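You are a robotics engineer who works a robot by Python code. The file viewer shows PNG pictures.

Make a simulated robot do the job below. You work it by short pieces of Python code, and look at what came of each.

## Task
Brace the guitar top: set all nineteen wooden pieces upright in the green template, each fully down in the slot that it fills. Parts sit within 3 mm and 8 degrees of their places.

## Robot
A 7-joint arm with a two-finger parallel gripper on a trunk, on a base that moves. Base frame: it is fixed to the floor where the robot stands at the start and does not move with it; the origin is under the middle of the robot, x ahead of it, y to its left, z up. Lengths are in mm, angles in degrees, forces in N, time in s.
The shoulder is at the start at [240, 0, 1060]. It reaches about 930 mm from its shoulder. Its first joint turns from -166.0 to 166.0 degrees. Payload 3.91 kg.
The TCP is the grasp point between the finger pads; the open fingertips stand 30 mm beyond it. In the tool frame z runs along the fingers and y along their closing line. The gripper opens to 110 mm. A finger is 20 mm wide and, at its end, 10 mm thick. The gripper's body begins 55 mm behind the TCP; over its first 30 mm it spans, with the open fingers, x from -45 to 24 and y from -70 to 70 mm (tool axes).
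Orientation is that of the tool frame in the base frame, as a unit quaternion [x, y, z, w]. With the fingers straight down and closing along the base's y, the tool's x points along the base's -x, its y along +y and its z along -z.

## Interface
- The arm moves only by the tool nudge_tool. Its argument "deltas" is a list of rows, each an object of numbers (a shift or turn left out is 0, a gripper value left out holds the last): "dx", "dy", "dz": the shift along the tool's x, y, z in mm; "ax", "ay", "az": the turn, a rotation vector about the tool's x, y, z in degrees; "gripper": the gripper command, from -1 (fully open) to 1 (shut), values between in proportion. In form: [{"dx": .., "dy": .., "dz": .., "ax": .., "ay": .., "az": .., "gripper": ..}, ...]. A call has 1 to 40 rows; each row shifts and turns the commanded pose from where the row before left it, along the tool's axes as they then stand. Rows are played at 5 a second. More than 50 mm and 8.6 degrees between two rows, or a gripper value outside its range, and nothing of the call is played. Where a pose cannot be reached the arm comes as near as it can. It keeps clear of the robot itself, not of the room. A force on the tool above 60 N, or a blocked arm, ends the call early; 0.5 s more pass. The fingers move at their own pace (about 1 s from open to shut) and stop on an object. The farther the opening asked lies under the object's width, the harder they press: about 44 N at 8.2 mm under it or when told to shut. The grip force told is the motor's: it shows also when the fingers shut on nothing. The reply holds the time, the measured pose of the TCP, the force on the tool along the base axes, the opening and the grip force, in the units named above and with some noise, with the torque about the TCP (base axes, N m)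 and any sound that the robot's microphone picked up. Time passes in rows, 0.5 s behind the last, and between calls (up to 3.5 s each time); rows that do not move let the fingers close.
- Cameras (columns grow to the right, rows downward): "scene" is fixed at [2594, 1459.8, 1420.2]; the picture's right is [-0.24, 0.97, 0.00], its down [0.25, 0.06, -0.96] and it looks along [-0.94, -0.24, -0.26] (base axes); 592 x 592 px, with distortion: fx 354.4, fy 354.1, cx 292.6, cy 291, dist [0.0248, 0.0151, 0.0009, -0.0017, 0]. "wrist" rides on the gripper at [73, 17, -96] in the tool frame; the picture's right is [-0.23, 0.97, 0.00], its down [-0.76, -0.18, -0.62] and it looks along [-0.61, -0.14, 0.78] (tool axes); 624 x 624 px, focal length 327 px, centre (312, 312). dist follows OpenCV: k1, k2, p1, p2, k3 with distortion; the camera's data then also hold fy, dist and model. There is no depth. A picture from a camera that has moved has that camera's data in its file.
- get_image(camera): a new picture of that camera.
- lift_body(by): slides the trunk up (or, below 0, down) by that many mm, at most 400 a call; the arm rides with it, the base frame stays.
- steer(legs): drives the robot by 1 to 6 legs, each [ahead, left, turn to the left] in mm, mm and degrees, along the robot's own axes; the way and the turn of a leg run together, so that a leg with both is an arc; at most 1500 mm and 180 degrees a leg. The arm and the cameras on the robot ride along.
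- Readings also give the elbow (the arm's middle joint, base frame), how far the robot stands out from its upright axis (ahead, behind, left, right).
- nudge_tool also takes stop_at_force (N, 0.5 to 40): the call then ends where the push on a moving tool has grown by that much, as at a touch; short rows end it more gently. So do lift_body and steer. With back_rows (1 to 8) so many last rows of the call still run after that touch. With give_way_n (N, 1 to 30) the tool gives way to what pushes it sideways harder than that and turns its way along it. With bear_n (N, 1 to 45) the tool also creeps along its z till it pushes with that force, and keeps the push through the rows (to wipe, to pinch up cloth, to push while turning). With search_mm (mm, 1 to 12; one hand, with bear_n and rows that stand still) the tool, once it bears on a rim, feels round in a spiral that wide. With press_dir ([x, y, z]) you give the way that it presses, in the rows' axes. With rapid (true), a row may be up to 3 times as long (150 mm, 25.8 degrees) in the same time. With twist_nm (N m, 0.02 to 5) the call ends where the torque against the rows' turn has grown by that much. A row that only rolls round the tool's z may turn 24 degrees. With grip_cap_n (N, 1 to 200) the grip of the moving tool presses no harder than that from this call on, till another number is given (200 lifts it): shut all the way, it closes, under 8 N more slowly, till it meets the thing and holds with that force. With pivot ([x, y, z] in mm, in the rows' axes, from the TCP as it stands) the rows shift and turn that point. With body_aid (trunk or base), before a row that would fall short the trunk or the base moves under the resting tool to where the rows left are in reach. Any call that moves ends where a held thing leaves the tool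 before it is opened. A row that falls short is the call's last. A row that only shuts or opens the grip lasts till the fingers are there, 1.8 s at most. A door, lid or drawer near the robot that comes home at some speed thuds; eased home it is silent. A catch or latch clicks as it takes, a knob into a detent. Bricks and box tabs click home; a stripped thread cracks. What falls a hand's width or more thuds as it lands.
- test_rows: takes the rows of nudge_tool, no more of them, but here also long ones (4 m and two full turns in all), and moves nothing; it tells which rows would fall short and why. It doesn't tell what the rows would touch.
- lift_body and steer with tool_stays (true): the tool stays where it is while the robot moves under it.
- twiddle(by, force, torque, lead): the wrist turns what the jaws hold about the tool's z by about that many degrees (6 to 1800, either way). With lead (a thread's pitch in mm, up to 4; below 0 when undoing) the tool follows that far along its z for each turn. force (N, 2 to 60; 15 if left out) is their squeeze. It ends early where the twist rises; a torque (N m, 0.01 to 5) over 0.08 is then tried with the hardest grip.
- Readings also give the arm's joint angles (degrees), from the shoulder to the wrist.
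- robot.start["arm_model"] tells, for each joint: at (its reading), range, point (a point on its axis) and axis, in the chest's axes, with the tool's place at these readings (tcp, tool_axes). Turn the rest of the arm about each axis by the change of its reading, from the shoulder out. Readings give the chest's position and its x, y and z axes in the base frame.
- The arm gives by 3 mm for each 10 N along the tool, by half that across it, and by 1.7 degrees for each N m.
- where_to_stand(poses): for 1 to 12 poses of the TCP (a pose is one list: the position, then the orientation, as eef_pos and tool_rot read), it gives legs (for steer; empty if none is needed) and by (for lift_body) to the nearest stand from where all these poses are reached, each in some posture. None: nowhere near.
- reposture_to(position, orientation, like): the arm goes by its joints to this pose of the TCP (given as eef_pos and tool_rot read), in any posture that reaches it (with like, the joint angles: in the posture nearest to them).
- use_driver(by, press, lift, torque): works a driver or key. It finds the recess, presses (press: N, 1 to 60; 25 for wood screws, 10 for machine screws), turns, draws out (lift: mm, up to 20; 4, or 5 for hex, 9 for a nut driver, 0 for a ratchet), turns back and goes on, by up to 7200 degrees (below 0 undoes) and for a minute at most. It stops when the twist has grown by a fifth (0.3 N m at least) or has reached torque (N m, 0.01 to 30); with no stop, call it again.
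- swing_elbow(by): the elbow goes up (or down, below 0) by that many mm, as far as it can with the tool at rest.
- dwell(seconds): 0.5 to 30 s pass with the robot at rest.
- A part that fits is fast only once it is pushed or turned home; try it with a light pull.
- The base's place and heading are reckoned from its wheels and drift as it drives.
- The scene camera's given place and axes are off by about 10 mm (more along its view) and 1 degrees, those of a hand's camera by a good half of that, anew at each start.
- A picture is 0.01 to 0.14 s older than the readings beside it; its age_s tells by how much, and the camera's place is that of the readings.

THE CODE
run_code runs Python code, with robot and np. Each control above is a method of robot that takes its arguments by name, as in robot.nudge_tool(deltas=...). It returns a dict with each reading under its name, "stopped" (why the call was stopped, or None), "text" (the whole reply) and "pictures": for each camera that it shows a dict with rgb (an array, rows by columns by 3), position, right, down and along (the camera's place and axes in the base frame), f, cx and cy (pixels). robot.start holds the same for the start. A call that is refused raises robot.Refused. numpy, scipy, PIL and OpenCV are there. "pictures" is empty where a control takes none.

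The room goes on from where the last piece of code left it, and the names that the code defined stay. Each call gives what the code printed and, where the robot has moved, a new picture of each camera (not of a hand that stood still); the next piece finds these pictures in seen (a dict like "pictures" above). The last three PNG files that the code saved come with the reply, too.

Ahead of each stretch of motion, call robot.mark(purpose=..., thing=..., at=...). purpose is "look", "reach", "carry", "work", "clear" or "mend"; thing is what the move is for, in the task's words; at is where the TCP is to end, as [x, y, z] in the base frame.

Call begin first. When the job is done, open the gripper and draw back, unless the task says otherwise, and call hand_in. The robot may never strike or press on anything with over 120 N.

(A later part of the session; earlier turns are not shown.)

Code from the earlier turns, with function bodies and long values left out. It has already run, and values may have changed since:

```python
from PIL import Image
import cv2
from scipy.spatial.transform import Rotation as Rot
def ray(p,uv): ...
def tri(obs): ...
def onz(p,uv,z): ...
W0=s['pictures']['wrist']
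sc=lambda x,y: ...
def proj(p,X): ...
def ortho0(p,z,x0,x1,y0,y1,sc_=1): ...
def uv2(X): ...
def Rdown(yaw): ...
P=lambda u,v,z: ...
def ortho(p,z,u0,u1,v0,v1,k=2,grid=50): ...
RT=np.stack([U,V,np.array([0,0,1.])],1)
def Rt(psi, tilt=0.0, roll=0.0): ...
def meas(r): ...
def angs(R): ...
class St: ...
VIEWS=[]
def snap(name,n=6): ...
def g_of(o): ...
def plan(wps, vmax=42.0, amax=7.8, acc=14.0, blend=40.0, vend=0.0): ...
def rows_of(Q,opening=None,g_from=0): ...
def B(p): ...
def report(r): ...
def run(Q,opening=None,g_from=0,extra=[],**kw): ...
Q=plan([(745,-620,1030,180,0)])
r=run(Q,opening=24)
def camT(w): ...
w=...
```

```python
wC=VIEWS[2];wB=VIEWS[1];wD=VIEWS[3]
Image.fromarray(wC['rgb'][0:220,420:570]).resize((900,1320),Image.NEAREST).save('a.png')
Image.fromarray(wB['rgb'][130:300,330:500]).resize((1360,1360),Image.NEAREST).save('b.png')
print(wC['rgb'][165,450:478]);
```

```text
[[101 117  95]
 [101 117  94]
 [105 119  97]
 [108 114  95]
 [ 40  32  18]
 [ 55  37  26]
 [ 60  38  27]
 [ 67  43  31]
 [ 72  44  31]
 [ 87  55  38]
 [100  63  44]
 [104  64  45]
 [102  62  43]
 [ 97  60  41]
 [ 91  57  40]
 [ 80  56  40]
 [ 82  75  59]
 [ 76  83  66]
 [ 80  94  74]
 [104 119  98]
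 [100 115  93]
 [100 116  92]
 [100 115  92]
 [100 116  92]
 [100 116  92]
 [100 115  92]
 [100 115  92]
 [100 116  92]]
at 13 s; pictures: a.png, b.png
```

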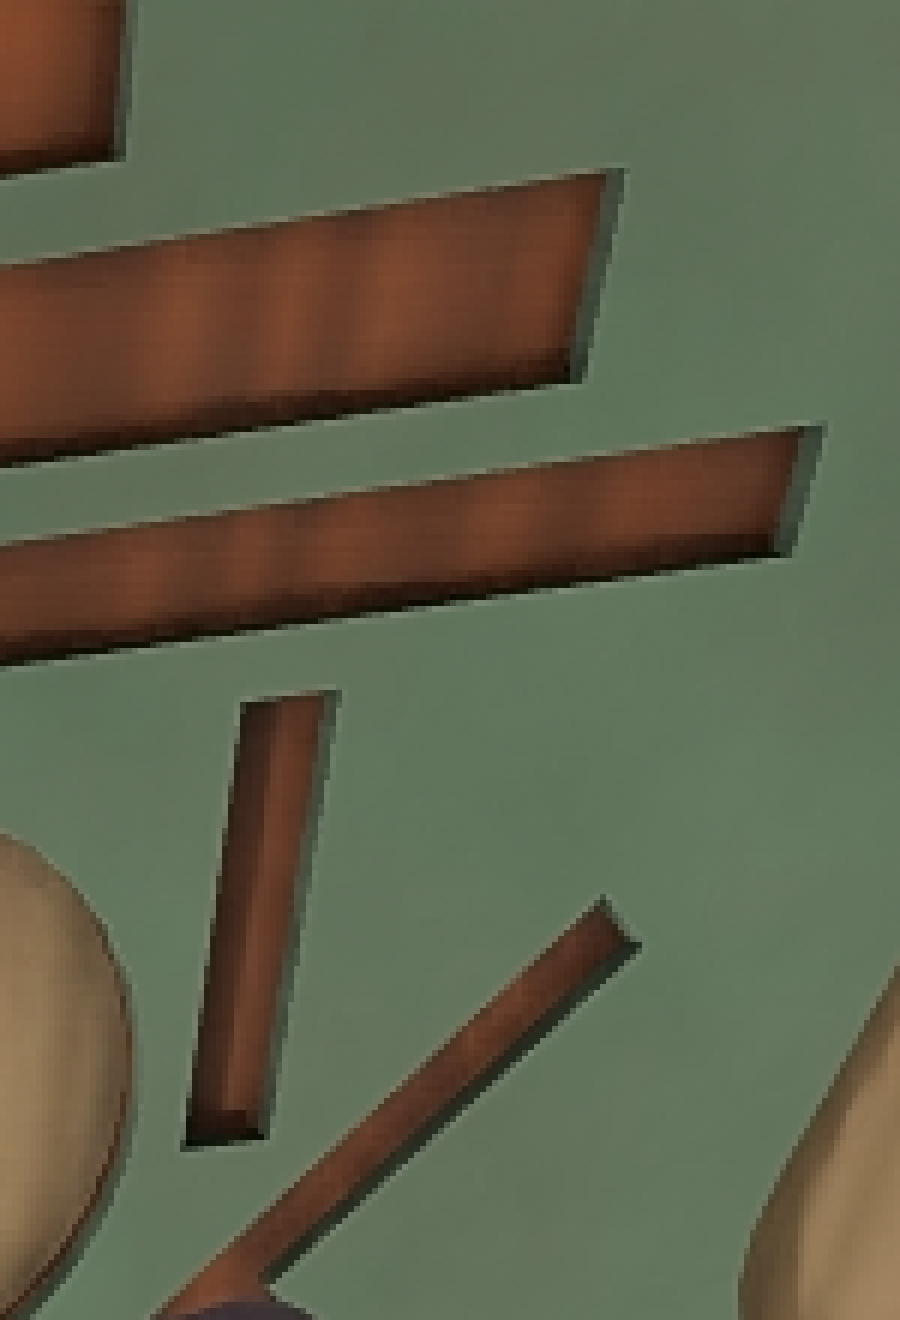

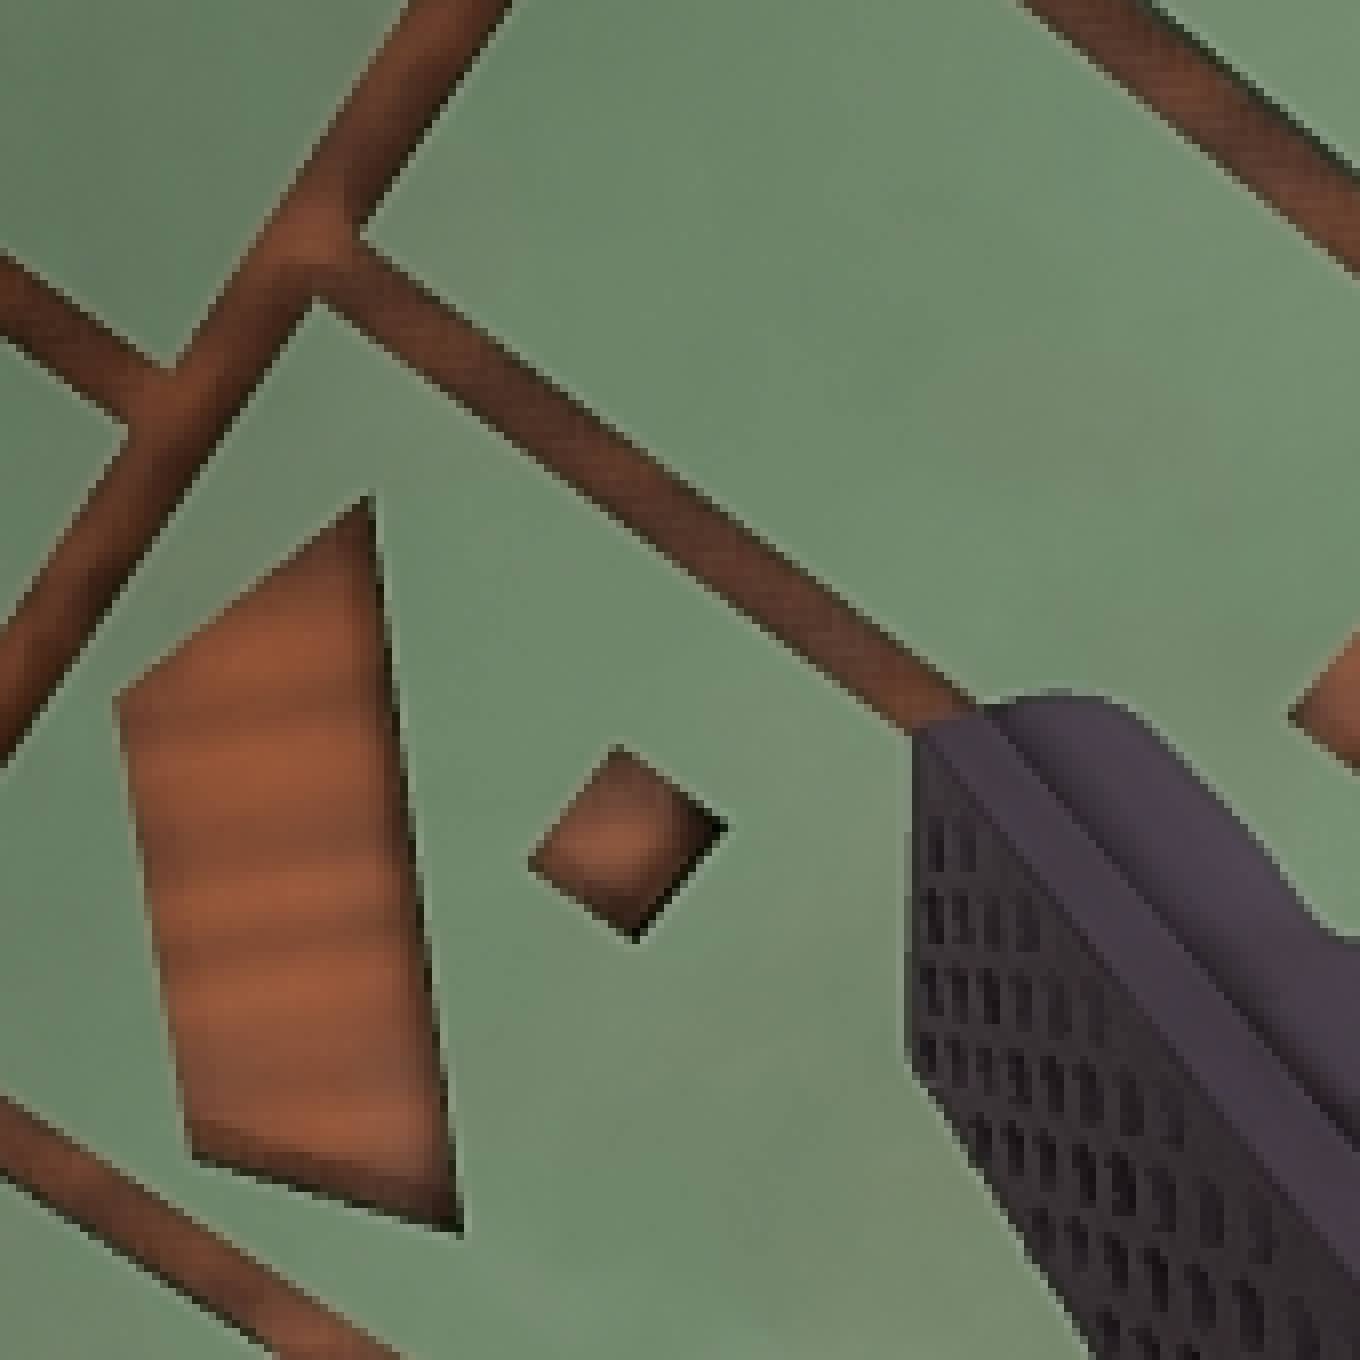

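```python
from scipy.optimize import least_squares
from scipy.ndimage import map_coordinates
cB,_=camT(wB)
def fromB(x,y):
    q=np.array([900-y/2.2,60-x/2.2]);return cB[:2]+(q-cB[:2])*(cB[2]-885)/(cB[2]-905)
def rect(a,b,wd):
    a,b=fromB(*a),fromB(*b);d=b-a;return np.r_[(a+b)/2,np.degrees(np.arctan2(d[1],d[0])),np.linalg.norm(d),wd]
SL=dict(tail=rect((194.5,573.5),(196,413.5),17.5),d1=rect((289.5,509.5),(317.5,482),18.3),d2=rect((491,512),(519,484.5),18.3),
 X1=rect((957,725),(428,181),10),X2=rect((381,850),(965,284),10),
 f1=rect((524,265),(619,170),8),f2=rect((617,361),(741,240),8),f3=rect((516,735),(610,831),8),f4=rect((613,640),(733,763),8),
 s1=rect((860,371),(789,298),8),s2=rect((855,637),(782,706),8),h1=rect((913,387),(1032,388),12),h2=rect((910,623),(1028,625),12),
 trans=rect((1056,746),(1064,267),13),flat=rect((1107,686),(1113,331),18.6),neck=rect((1173,571),(1175,448),26.5),
 t1=rect((456,760),(281,583),8),t2=rect((560,662),(285,383),8))
SL['bridge']=np.concatenate([fromB(*q) for q in [(561,604),(636,568),(638,434),(565,395)]])
OPEN={'f1','f2','f3','f4','s1','s2','t1','t2'}  # first end opens into an X slot
def poly(q):
    if len(q)==8: Pn=q.reshape(4,2)
    else:
        a=np.radians(q[2]);e=np.array([np.cos(a),np.sin(a)]);n=np.array([-e[1],e[0]]);c=q[:2];L,Wd=q[3]/2,q[4]/2
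        Pn=np.array([c-e*L-n*Wd,c+e*L-n*Wd,c+e*L+n*Wd,c-e*L+n*Wd])
    return Pn
def area(Pn): return np.sum(Pn[:,0]*np.roll(Pn[:,1],-1)-Pn[:,1]*np.roll(Pn[:,0],-1))/2
print(area(poly(SL['bridge'])),area(poly(SL['tail'])))
CAL=np.r_[np.zeros(6),327.1]  # shift (cam axes), rotvec deg, f
ZT=885.
def cam(w,cal=None):
    cal=CAL if cal is None else cal
    if '_c' not in w: w['_c']=camT(w)
    c,M=w['_c'];return c+M@cal[:3],M@Rot.from_rotvec(cal[3:6],degrees=True).as_matrix(),cal[6]
def pj(C,X):
    c,M,f=C;d=(np.asarray(X,float)-c)@M
    return np.where(d[...,2:]>1,d[...,:2]/np.maximum(d[...,2:],1)*f+311.5,-1e4)
def bk(C,uv,z):
    c,M,f=C;uv=np.asarray(uv,float);d=np.concatenate([(uv-311.5)/f,np.ones(uv.shape[:-1]+(1,))],-1)@M.T
    return c+d*((z-c[2])/d[...,2])[...,None]
def gmask(w):
    if '_m' in w: return w['_m']
    im=cv2.GaussianBlur(w['rgb'],(0,0),0.8).astype(int);m=((im[...,2]>im[...,1]+2)&(im[...,2]>im[...,0]-8)).astype(np.uint8)
    m[:190]=0
    m=cv2.morphologyEx(m,cv2.MORPH_CLOSE,np.ones((9,9),np.uint8))
    cv2.fillPoly(m,[np.array([(0,420),(30,415),(600,335),(624,330),(624,624),(0,624)])],1)
    m=cv2.dilate(m,np.ones((9,9),np.uint8));w['_m']=m;return m
def edges(w,names=None,rng=4.,C=None):
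    C=C or cam(w);im=w['rgb'].astype(float);m=gmask(w);out=[]
    for k in (names or SL):
        Pn=poly(SL[k])
        for i in range(4):
            if k in OPEN and i==3: continue
            a,b=Pn[i],Pn[(i+1)%4];L=np.linalg.norm(b-a);e=(b-a)/L;n=np.array([e[1],-e[0]])*np.sign(area(Pn))
            ts=np.linspace(2,L-2,max(3,int(L/2)))
            X=a+ts[:,None]*e
            ok=np.ones(len(X),bool)
            for k2 in SL:
                if k2!=k:
                    P2=poly(SL[k2]).astype(np.float32)
                    if np.linalg.norm(P2.mean(0)-X.mean(0))<400:
                        ok&=np.array([cv2.pointPolygonTest(P2,(float(x[0]),float(x[1])),True)<-4 for x in X])
            X=X[ok]
            if not len(X): continue
            f3=lambda Y:pj(C,np.c_[Y,np.full(len(Y),ZT)])
            p0=f3(X);te=f3(X+e)-p0;te/=np.linalg.norm(te,axis=1,keepdims=True)+1e-9;nn=np.c_[te[:,1],-te[:,0]]
            dn=((f3(X+n)-p0)*nn).sum(1);nn*=np.sign(dn)[:,None];dn=np.abs(dn)
            for p_,n_,s_ in zip(p0,nn,dn):
                if not(8<p_[0]<615 and 8<p_[1]<615) or m[int(p_[1]),int(p_[0])]: continue
                rr=min(rng,max(2.,s_*3.));ss=np.arange(rr+1.5,-rr-1.5,-0.1)
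                xy=p_+ss[:,None]*n_
                pr=np.stack([map_coordinates(im[...,c],[xy[:,1],xy[:,0]],order=1) for c in range(3)],1)
                o=pr[:12].mean(0)
                if not(o[1]>o[0]+6 and o[1]>o[2]+8) or pr[:12,1].std()>4: continue
                G=pr[:,1];j=np.argmax(G<o[1]*0.87)
                if j<10 or j>len(G)-14: continue
                if G[:j].max()>o[1]*1.2: continue
                lo=G[j:j+13].min();h=(G[max(j-15,0):j].max()+lo)/2
                j2=max(j-12,0)+np.argmax(G[max(j-12,0):]<h)
                if j2<1 or G[j2-1]<=G[j2]: continue
                t=ss[j2-1]-0.1*(G[j2-1]-h)/(G[j2-1]-G[j2])
                out.append((k,i,*(p_+t*n_),s_))
    return out
def fitall(views,rng=4.,free_f=False,fixcal=False,verbose=True,names=None):
    global CAL,ZT
    keys=list(SL);E=[edges(w,names=w.get('empty',names),rng=rng) for w in views]
    idx={k:i for i,k in enumerate(keys)};off=np.cumsum([0]+[len(SL[k]) for k in keys])
    D=[(np.array([idx[e[0]] for e in Ev]),np.array([e[1] for e in Ev]),np.array([e[2:4] for e in Ev]),np.array([e[4] for e in Ev])) for Ev in E]
    x0=np.r_[CAL,ZT,np.concatenate([SL[k] for k in keys])]
    def res(x,split=False):
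        PP=np.array([poly(x[8+off[i]:8+off[i+1]]) for i in range(len(keys))]);out=[]
        for w,(ki,si,uv,s_) in zip(views,D):
            if not len(ki): out.append(np.zeros(0));continue
            X=bk(cam(w,x[:7]),uv,x[7])[:,:2];a=PP[ki,si];b=PP[ki,(si+1)%4];e=b-a;e/=np.linalg.norm(e,axis=1,keepdims=True)
            out.append(((X-a)[:,0]*e[:,1]-(X-a)[:,1]*e[:,0])*s_)
        if split: return out
        pri=np.r_[(x[:7]-x0[:7])*1e3 if fixcal else np.r_[x[:3]/6*.3,x[3:6]/.6*.3,(x[6]-327.1)*(0.05 if free_f else 100)],(x[8:]-x0[8:])*0.02]
        return np.r_[np.concatenate(out),pri]
    sol=least_squares(res,x0,loss='soft_l1',f_scale=0.3,x_scale='jac',max_nfev=40);x=sol.x
    CAL=x[:7].copy();ZT=x[7]
    for i,k in enumerate(keys): SL[k]=x[8+off[i]:8+off[i+1]].copy()
    if verbose:
        print('CAL',CAL.round(2),'ZT',round(ZT,2),[(w['name'],len(o),round(float(np.median(np.abs(o))*1.48),2)) for w,o in zip(views,res(x,True)) if len(o)])
    return E
def draw(w,k=3,crop=(0,0,624,420),extra=[],slots=True):
    x0,y0,x1,y1=crop;im=cv2.resize(w['rgb'][y0:y1,x0:x1],None,fx=k,fy=k,interpolation=cv2.INTER_CUBIC);C=cam(w)
    f=lambda X:np.round(((pj(C,X)-[x0,y0]+.5)*k-.5)*16).astype(np.int32)
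    if slots:
        for q in SL.values():
            Y=f(np.c_[poly(q),np.full(4,ZT)])
            if Y.min()>-1e5: cv2.polylines(im,[Y],True,(255,255,0),1,cv2.LINE_AA,4)
    for X,col in extra:
        Y=f(X)
        if Y.min()>-1e5: cv2.polylines(im,[Y],False,col,1,cv2.LINE_AA,4)
    return im
import time;t0=time.time()
for i,w in enumerate(VIEWS[:4]):
    if i!=1: Image.fromarray(draw(w,2)).save('acb'[max(i-1,0)]+'.png')
```

```text
2942.931863666825 1348.1627222926863
at 13 s; pictures: a.png, c.png, b.png
```

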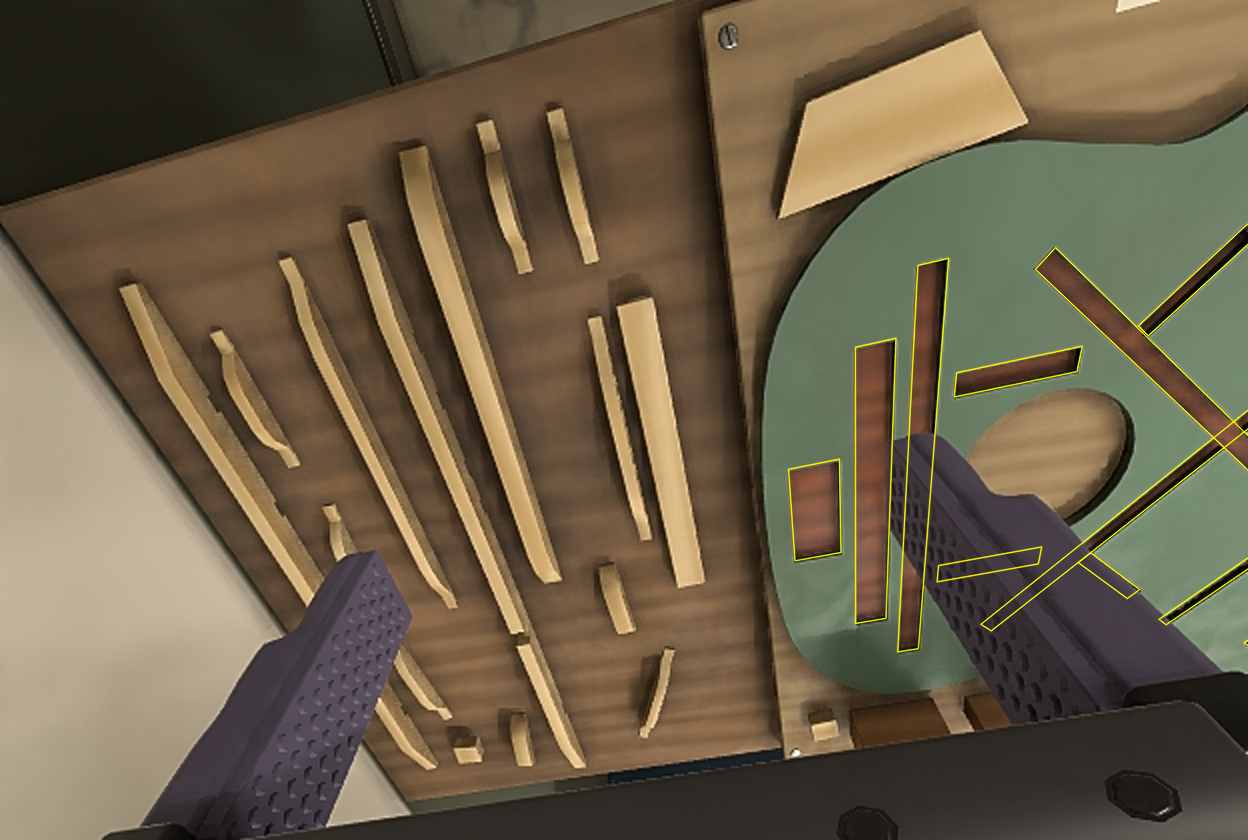

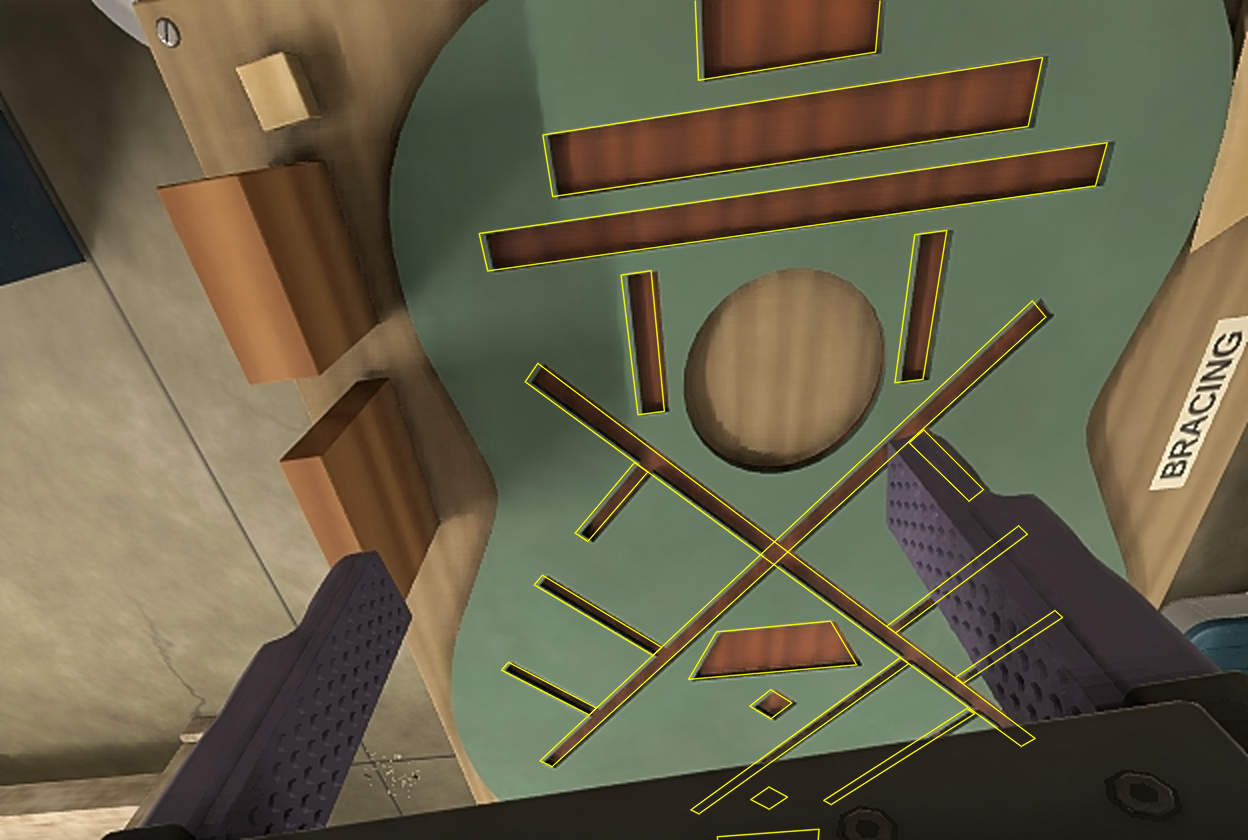

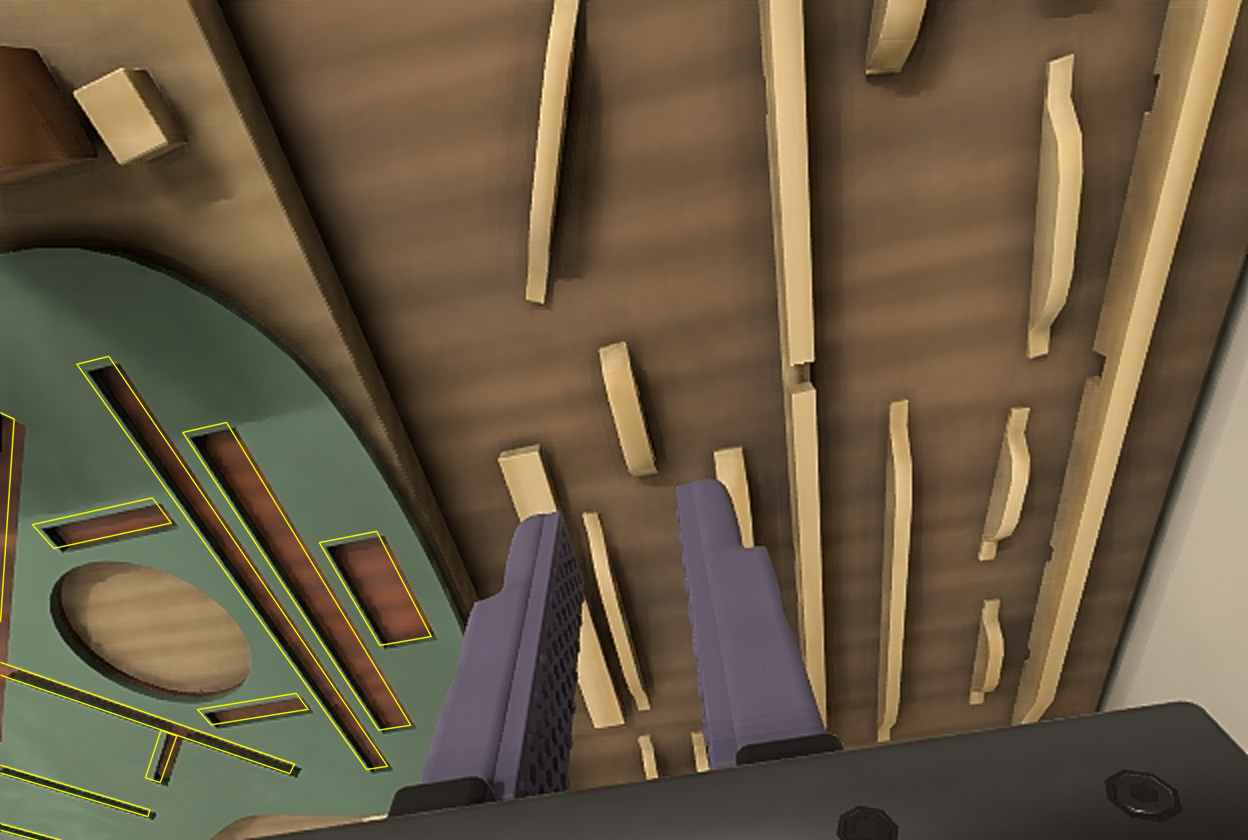

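```python
t0=time.time()
for rg in (6,5,3,2.5): E=fitall(VIEWS,rng=rg)
print(time.time()-t0)
for k,q in SL.items(): print(k,q.round(2))
Image.fromarray(draw(VIEWS[3],2)).save('a.png');Image.fromarray(draw(VIEWS[2],2)).save('b.png')
```

```text
CAL [-1.410e+00 -1.500e+00  1.810e+00  2.000e-01  1.000e-02 -4.000e-02
  3.271e+02] ZT 882.26 [('A', 728, 0.29), ('B', 2006, 0.14), ('C', 1556, 0.15), ('D', 751, 0.23)]
CAL [-1.080e+00 -1.220e+00  8.000e-01  1.600e-01 -7.000e-02  1.000e-02
  3.271e+02] ZT 883.39 [('A', 725, 0.36), ('B', 2010, 0.16), ('C', 1607, 0.15), ('D', 917, 0.27)]
CAL [-1.060e+00 -1.220e+00  7.900e-01  1.600e-01 -7.000e-02  1.000e-02
  3.271e+02] ZT 883.4 [('A', 728, 0.35), ('B', 2011, 0.16), ('C', 1609, 0.15), ('D', 927, 0.26)]
CAL [-1.060e+00 -1.220e+00  7.900e-01  1.600e-01 -7.000e-02  1.000e-02
  3.271e+02] ZT 883.4 [('A', 728, 0.35), ('B', 2011, 0.16), ('C', 1609, 0.15), ('D', 928, 0.26)]
15.45518445968628
tail [679.08 -17.17  -0.89  77.31  17.28]
d1 [678.27 -69.31 -45.89  19.21  19.12]
d2 [ 676.77 -166.51  -46.     19.13   19.15]
X1 [ 698.63 -257.11   44.21  366.85   10.22]
X2 [ 643.62 -247.36  -45.91  392.09   10.24]
f1 [ 812.95 -198.83  -45.84   64.82    7.99]
f2 [ 772.3  -250.43  -45.83   83.26    8.02]
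f3 [ 540.15 -194.16 -135.87   65.15    8.18]
f4 [ 579.18 -247.14 -135.94   83.28    8.1 ]
s1 [ 755.85 -320.19   44.19   48.43    8.24]
s2 [ 593.24 -317.61  134.08   48.67    8.04]
h1 [ 730.43 -391.99  -90.88   57.22   12.18]
h2 [ 616.43 -390.3   -90.83   57.25   12.23]
trans [ 672.81 -434.17   -0.85  231.18   13.24]
flat [ 672.4  -458.19   -0.84  171.22   19.27]
neck [ 671.99 -489.15   -0.76   59.23   27.13]
t1 [ 593.8  -100.24   44.13  119.46    8.32]
t2 [ 667.16 -126.81   44.16  188.61    8.26]
bridge [ 625.33 -193.18  643.42 -229.81  708.32 -230.81  727.47 -194.69]
at 13 s; pictures: a.png, b.png
```

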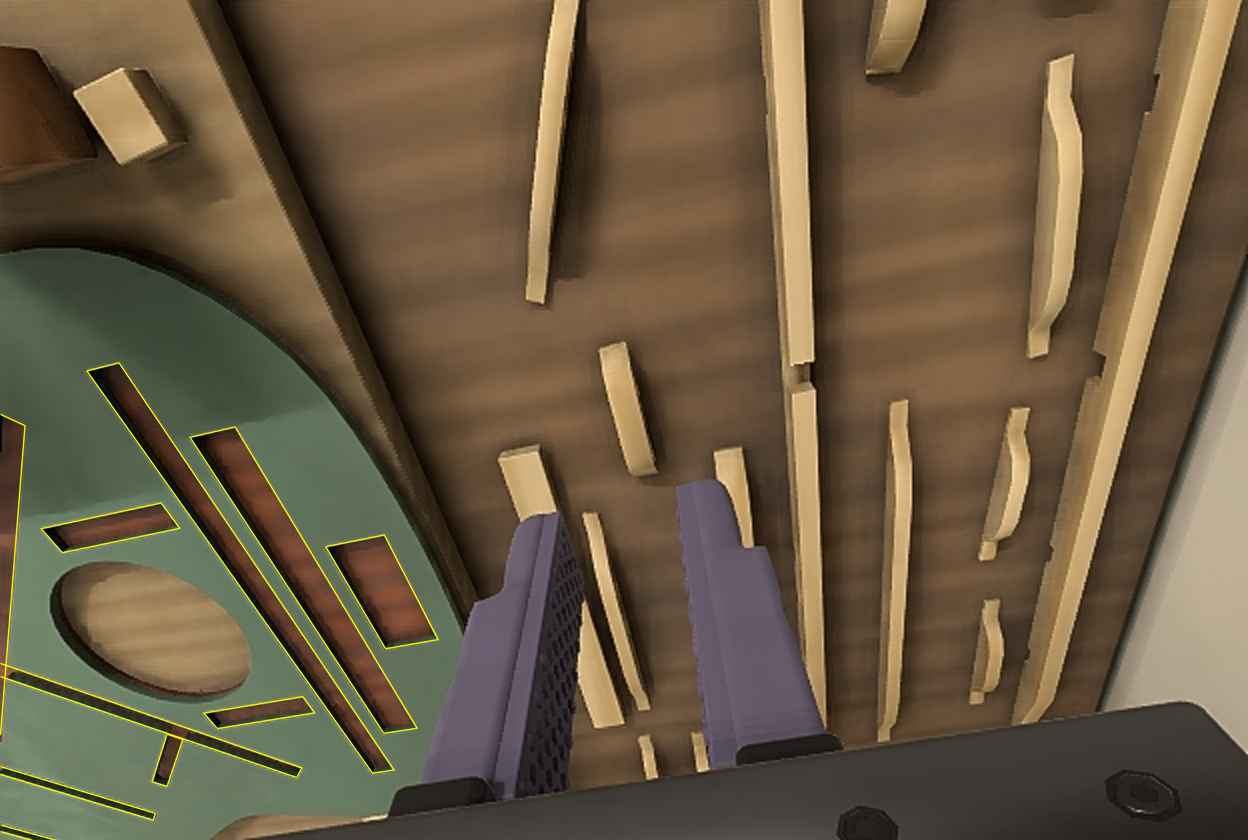

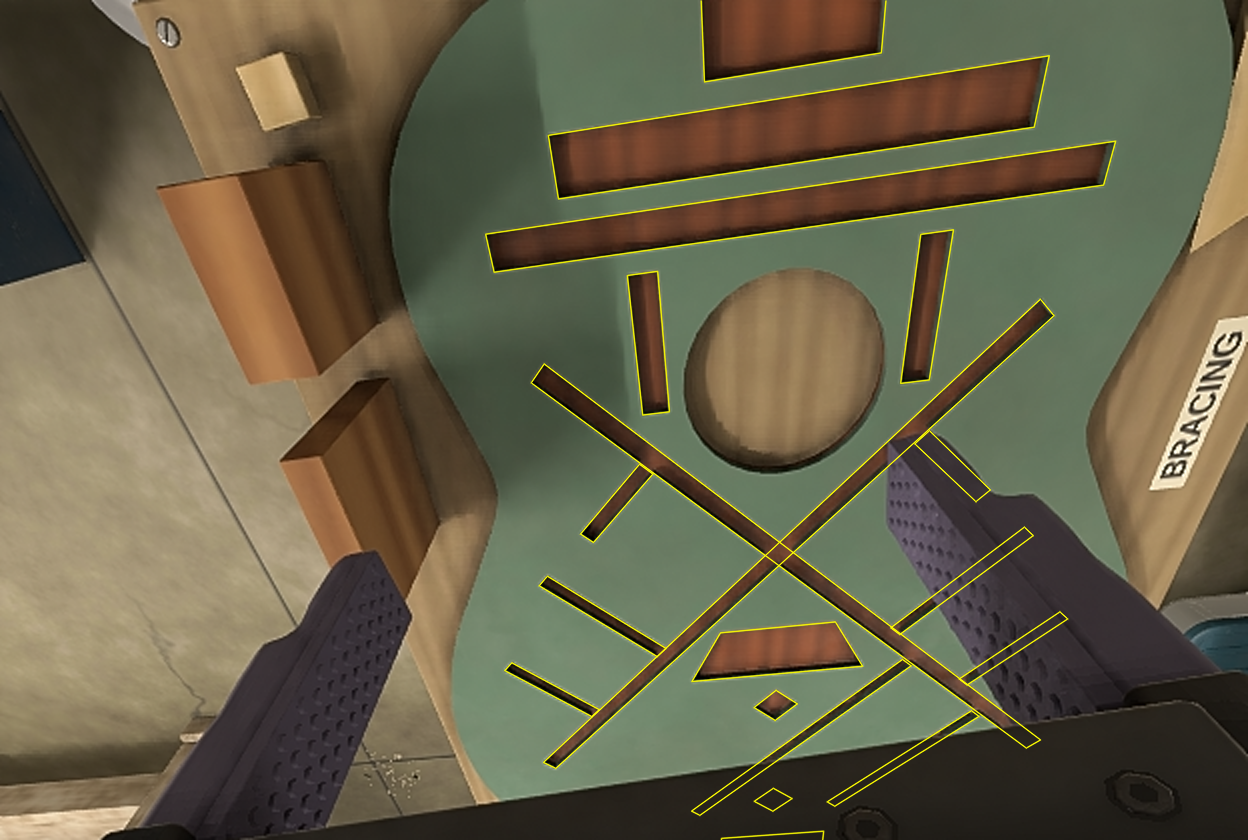

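```python
np.set_printoptions(suppress=True,linewidth=160)
def orth(w,z,u0,u1,v0,v1,k=2,grid=0,C=None):
    us=u1-(np.arange(int((u1-u0)*k)))/k;vs=v1-(np.arange(int((v1-v0)*k)))/k
    A,Bv=np.meshgrid(us,vs,indexing='ij');uv=pj(C or cam(w),np.stack([A,Bv,np.full_like(A,z)],-1)).astype(np.float32)
    im=cv2.remap(w['rgb'],uv[...,0],uv[...,1],cv2.INTER_CUBIC)
    if grid:
        for u in range(int(np.ceil(u0/grid)*grid),int(u1),grid):
            y=int((u1-u)*k);cv2.line(im,(0,y),(12,y),(255,255,0),1);cv2.putText(im,str(u),(14,y+4),0,0.45,(255,255,0))
        for v in range(int(np.ceil(v0/grid)*grid),int(v1),grid):
            x=int((v1-v)*k);cv2.line(im,(x,0),(x,12),(255,255,0),1);cv2.putText(im,str(v),(x-18,26),0,0.45,(255,255,0))
    return im
def tri2(obs):
    A=np.zeros((3,3));b=np.zeros(3);Rr=[]
    for w,uv in obs:
        c,M,f=cam(w);d=M@np.r_[(np.array(uv)-311.5)/f,1];d/=np.linalg.norm(d);N=np.eye(3)-np.outer(d,d);A+=N;b+=N@c;Rr.append((c,N))
    X=np.linalg.solve(A,b);return X.round(1),[round(float(np.linalg.norm(N@(X-c))),2) for c,N in Rr]
wA=VIEWS[0]
x3=lambda x,y:((x+.5)/3-.5,(y+.5)/3-.5)
print('screw near',tri2([(wA,x3(1092,54)),(wB,x3(96,280))]))
print('screw far',tri2([(wA,x3(1193,1130)),(wC,x3(252,49))]))
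print('label',tri2([(wB,x3(516,256)),(wC,x3(1828,479))]),tri2([(wB,x3(757,189)),(wC,x3(1726,735))]))
print('t2 far end',tri2([(wA,x3(678,910)),(wD,x3(1349,602))]),'near',tri2([(wA,x3(428,387)),(wD,x3(1326,1110))]))
print('t1 far end',tri2([(wA,x3(968,808)),(wD,x3(885,770)),(wB,x3(242,904))]),'near',tri2([(wA,x3(892,477)),(wD,x3(965,1063)),(wB,x3(87,602))]))
print('trans far end',tri2([(wA,x3(827,873)),(wD,x3(1092,675)),(wB,x3(140,963))]))
print('flat far top',tri2([(wA,x3(1037,878)),(wD,x3(779,683)),(wB,x3(318,975))]),'near',tri2([(wA,x3(953,453)),(wD,x3(914,1088)),(wB,x3(116,579))]))
print('XA notch top',tri2([(wA,x3(774,948)),(wD,x3(1205,588)),(wB,x3(82,1036))]))
print('cube top',tri2([(wC,x3(355,102)),(wD,x3(111,139))]),tri2([(wC,x3(449,180)),(wD,x3(241,208))]), tri2([(wC,x3(400,196)),(wD,x3(111,139))]))
Image.fromarray(orth(wA,866,450,900,-840,-520,3.6,20)).save('a.png')
Image.fromarray(orth(wD,866,450,900,-840,-520,3.6,20)).save('b.png')
```

```text
screw near (array([ 462.4, -508.3,  875.1]), [0.41, 0.41])
screw far (array([ 879.7, -514.5,  878.1]), [0.46, 0.46])
label (array([ 489.1, -367.5,  875.5]), [0.15, 0.15]) (array([ 490.3, -287. ,  876. ]), [0.44, 0.44])
t2 far end (array([ 700.4, -722.9,  860. ]), [0.33, 0.33]) near (array([ 491.1, -719.3,  860.1]), [0.27, 0.27])
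t1 far end (array([ 679. , -587.2,  860.5]), [0.14, 0.6, 0.52]) near (array([ 550.1, -584.4,  860.2]), [0.41, 0.23, 0.24])
trans far end (array([ 695.9, -652.2,  860.2]), [1.08, 0.44, 0.9])
flat far top (array([ 715.8, -565.7,  865.9]), [0.3, 0.37, 0.29]) near (array([ 546.2, -563.3,  865.5]), [0.54, 0.1, 0.58])
XA notch top (array([ 719.3, -682.3,  875.6]), [0.65, 0.54, 0.18])
cube top (array([ 850.1, -498.7,  907.9]), [2.22, 2.22]) (array([ 846.2, -487.8,  867.4]), [4.02, 4.02]) (array([ 855.4, -484.1,  886.7]), [0.12, 0.12])
at 13 s; pictures: a.png, b.png
```

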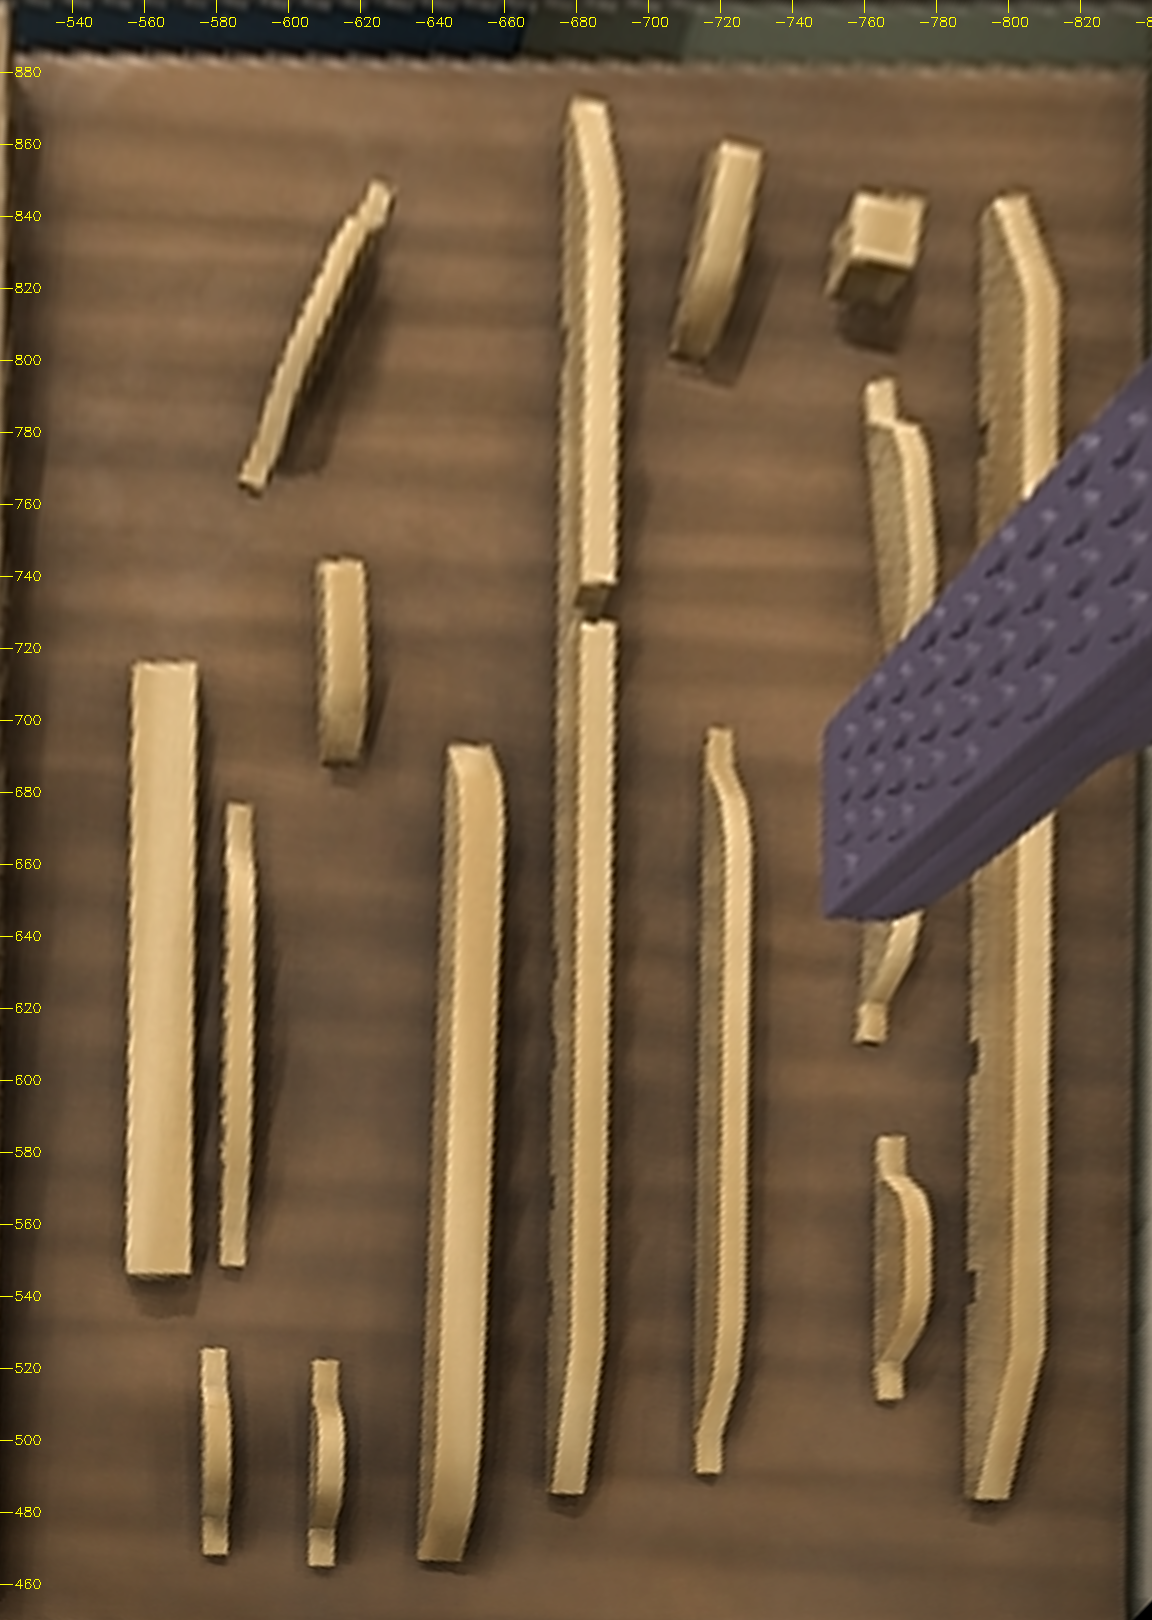

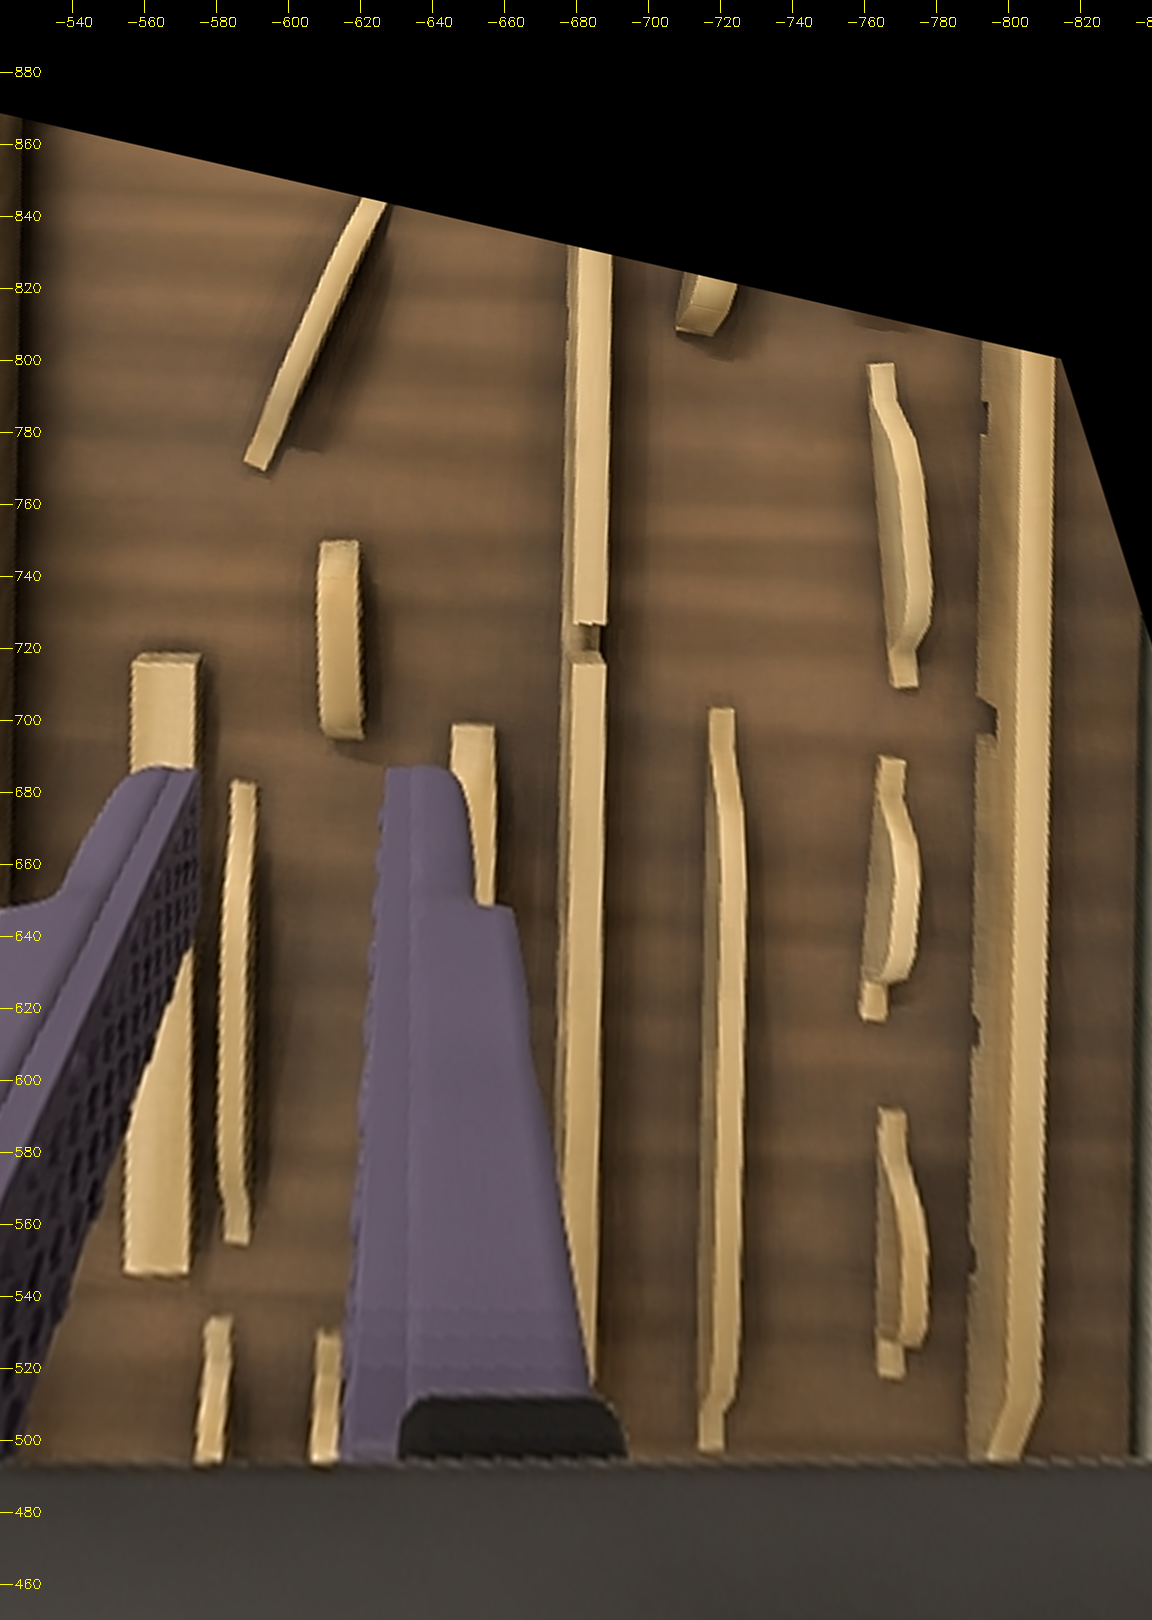

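```python
MNT=[]
def addmnt(w):
    c,M=camT(w);p,R=meas(w['r']);MNT.append(np.r_[R.inv().apply(c-p),Rot.from_matrix(R.inv().as_matrix()@M).as_rotvec(degrees=True)])
for w in VIEWS: addmnt(w)
w0=dict(W0);w0['r']=robot.start;addmnt(w0)
def mount():
    m=np.mean(MNT,0);return m[:3],Rot.from_rotvec(m[3:],degrees=True).as_matrix()
def camtool():
    t,M=mount();return t+M@CAL[:3],M@Rot.from_rotvec(CAL[3:6],degrees=True).as_matrix(),CAL[6]
print(np.round(MNT,2),camtool())
def ony(uv,y):
    c,M,f=camtool();d=M@np.r_[(np.array(uv)-311.5)/f,1];return (c+d*(y-c[1])/d[1]).round(1)
print('R',ony(x3(1333,660),55.15),ony(x3(1330,785),55.15),'L',ony(x3(565,827),-55.15),ony(x3(618,922),-55.15),'L24',ony(x3(840,768),-11.85),ony(x3(877,890),-11.85))
def ontz(uv,z):
    c,M,f=camtool();d=M@np.r_[(np.array(uv)-311.5)/f,1];return (c+d*(z-c[2])/d[2]).round(1)
print([ontz(x3(*q),30) for q in [(1333,660),(1330,785),(565,827),(618,922),(840,768),(877,890),(1015,730)]])
def side(w,c,ang,yoff,s0,s1,z0=852,z1=885,k=8):
    e=np.array([np.cos(np.radians(ang)),np.sin(np.radians(ang)),0]);n=np.array([-e[1],e[0],0])
    Z,S=np.meshgrid(z1-np.arange(int((z1-z0)*k))/k,s0+np.arange(int((s1-s0)*k))/k,indexing='ij')
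    X=np.r_[c,0]+S[...,None]*e+n*yoff+Z[...,None]*np.array([0,0,1.])
    uv=pj(cam(w),X).astype(np.float32);im=cv2.remap(w['rgb'],uv[...,0],uv[...,1],cv2.INTER_CUBIC)
    for z in range(int(np.ceil(z0/5)*5),int(z1),5):
        y=int((z1-z)*k);cv2.line(im,(0,y),(10,y),(255,255,0),1);cv2.putText(im,str(z),(12,y+4),0,0.4,(255,255,0))
    for s_ in range(int(np.ceil(s0/10)*10),int(s1),10):
        x=int((s_-s0)*k);cv2.line(im,(x,0),(x,8),(255,255,0),1);cv2.putText(im,str(s_),(x-10,20),0,0.4,(255,255,0))
    return im
Image.fromarray(np.vstack([side(w,(552,-771),0,3,-60,60,k=10) for w in (wA,wD,wB)])).save('a.png')
Image.fromarray(np.vstack([side(w,(614.5,-585.8),-1.24,3,-80,80,k=9) for w in (wA,wB,wD)]+[side(w,(755,-771),3.5,3,-80,80,k=9) for w in (wD,)])).save('b.png')
Image.fromarray(np.hstack([VIEWS[0]['rgb'][200:340,420:560],VIEWS[0]['rgb'][250:390,120:260],VIEWS[3]['rgb'][220:360,240:380]])).resize((1890,630),Image.BICUBIC).save('c.png')
```

```text
[[ 72.94  17.61 -95.69 -27.55 -34.45  98.75]
 [ 73.78  17.18 -95.38 -27.25 -34.52  98.75]
 [ 73.78  17.45 -95.05 -27.7  -34.56  98.69]
 [ 73.31  16.59 -94.8  -27.54 -34.54  98.72]
 [ 73.2   15.4  -94.8  -27.49 -34.51  98.76]] (array([ 74.0909893 ,  15.92066967, -93.76327462]), array([[-0.22759945, -0.7627    , -0.60538186],
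       [ 0.97375473, -0.1785652 , -0.14112475],
       [-0.00046428, -0.62161337,  0.78332407]]), np.float64(327.09920908031575))
R [11.6 55.2 30. ] [-7.8 55.2 30.3] L [ 10.9 -55.2  30.1] [ -7.6 -55.2  30.3] L24 [ 12.8 -11.9  26.5] [ -6.9 -11.9  24.4]
[array([11.6, 55.1, 30. ]), array([-7.6, 55. , 30. ]), array([ 10.9, -55.1,  30. ]), array([ -7.4, -55. ,  30. ]), array([ 11.1, -12.7,  30. ]), array([-10.7, -13.2,  30. ]), array([11.2, 12.6, 30. ])]
at 13 s; pictures: a.png, b.png, c.png
```

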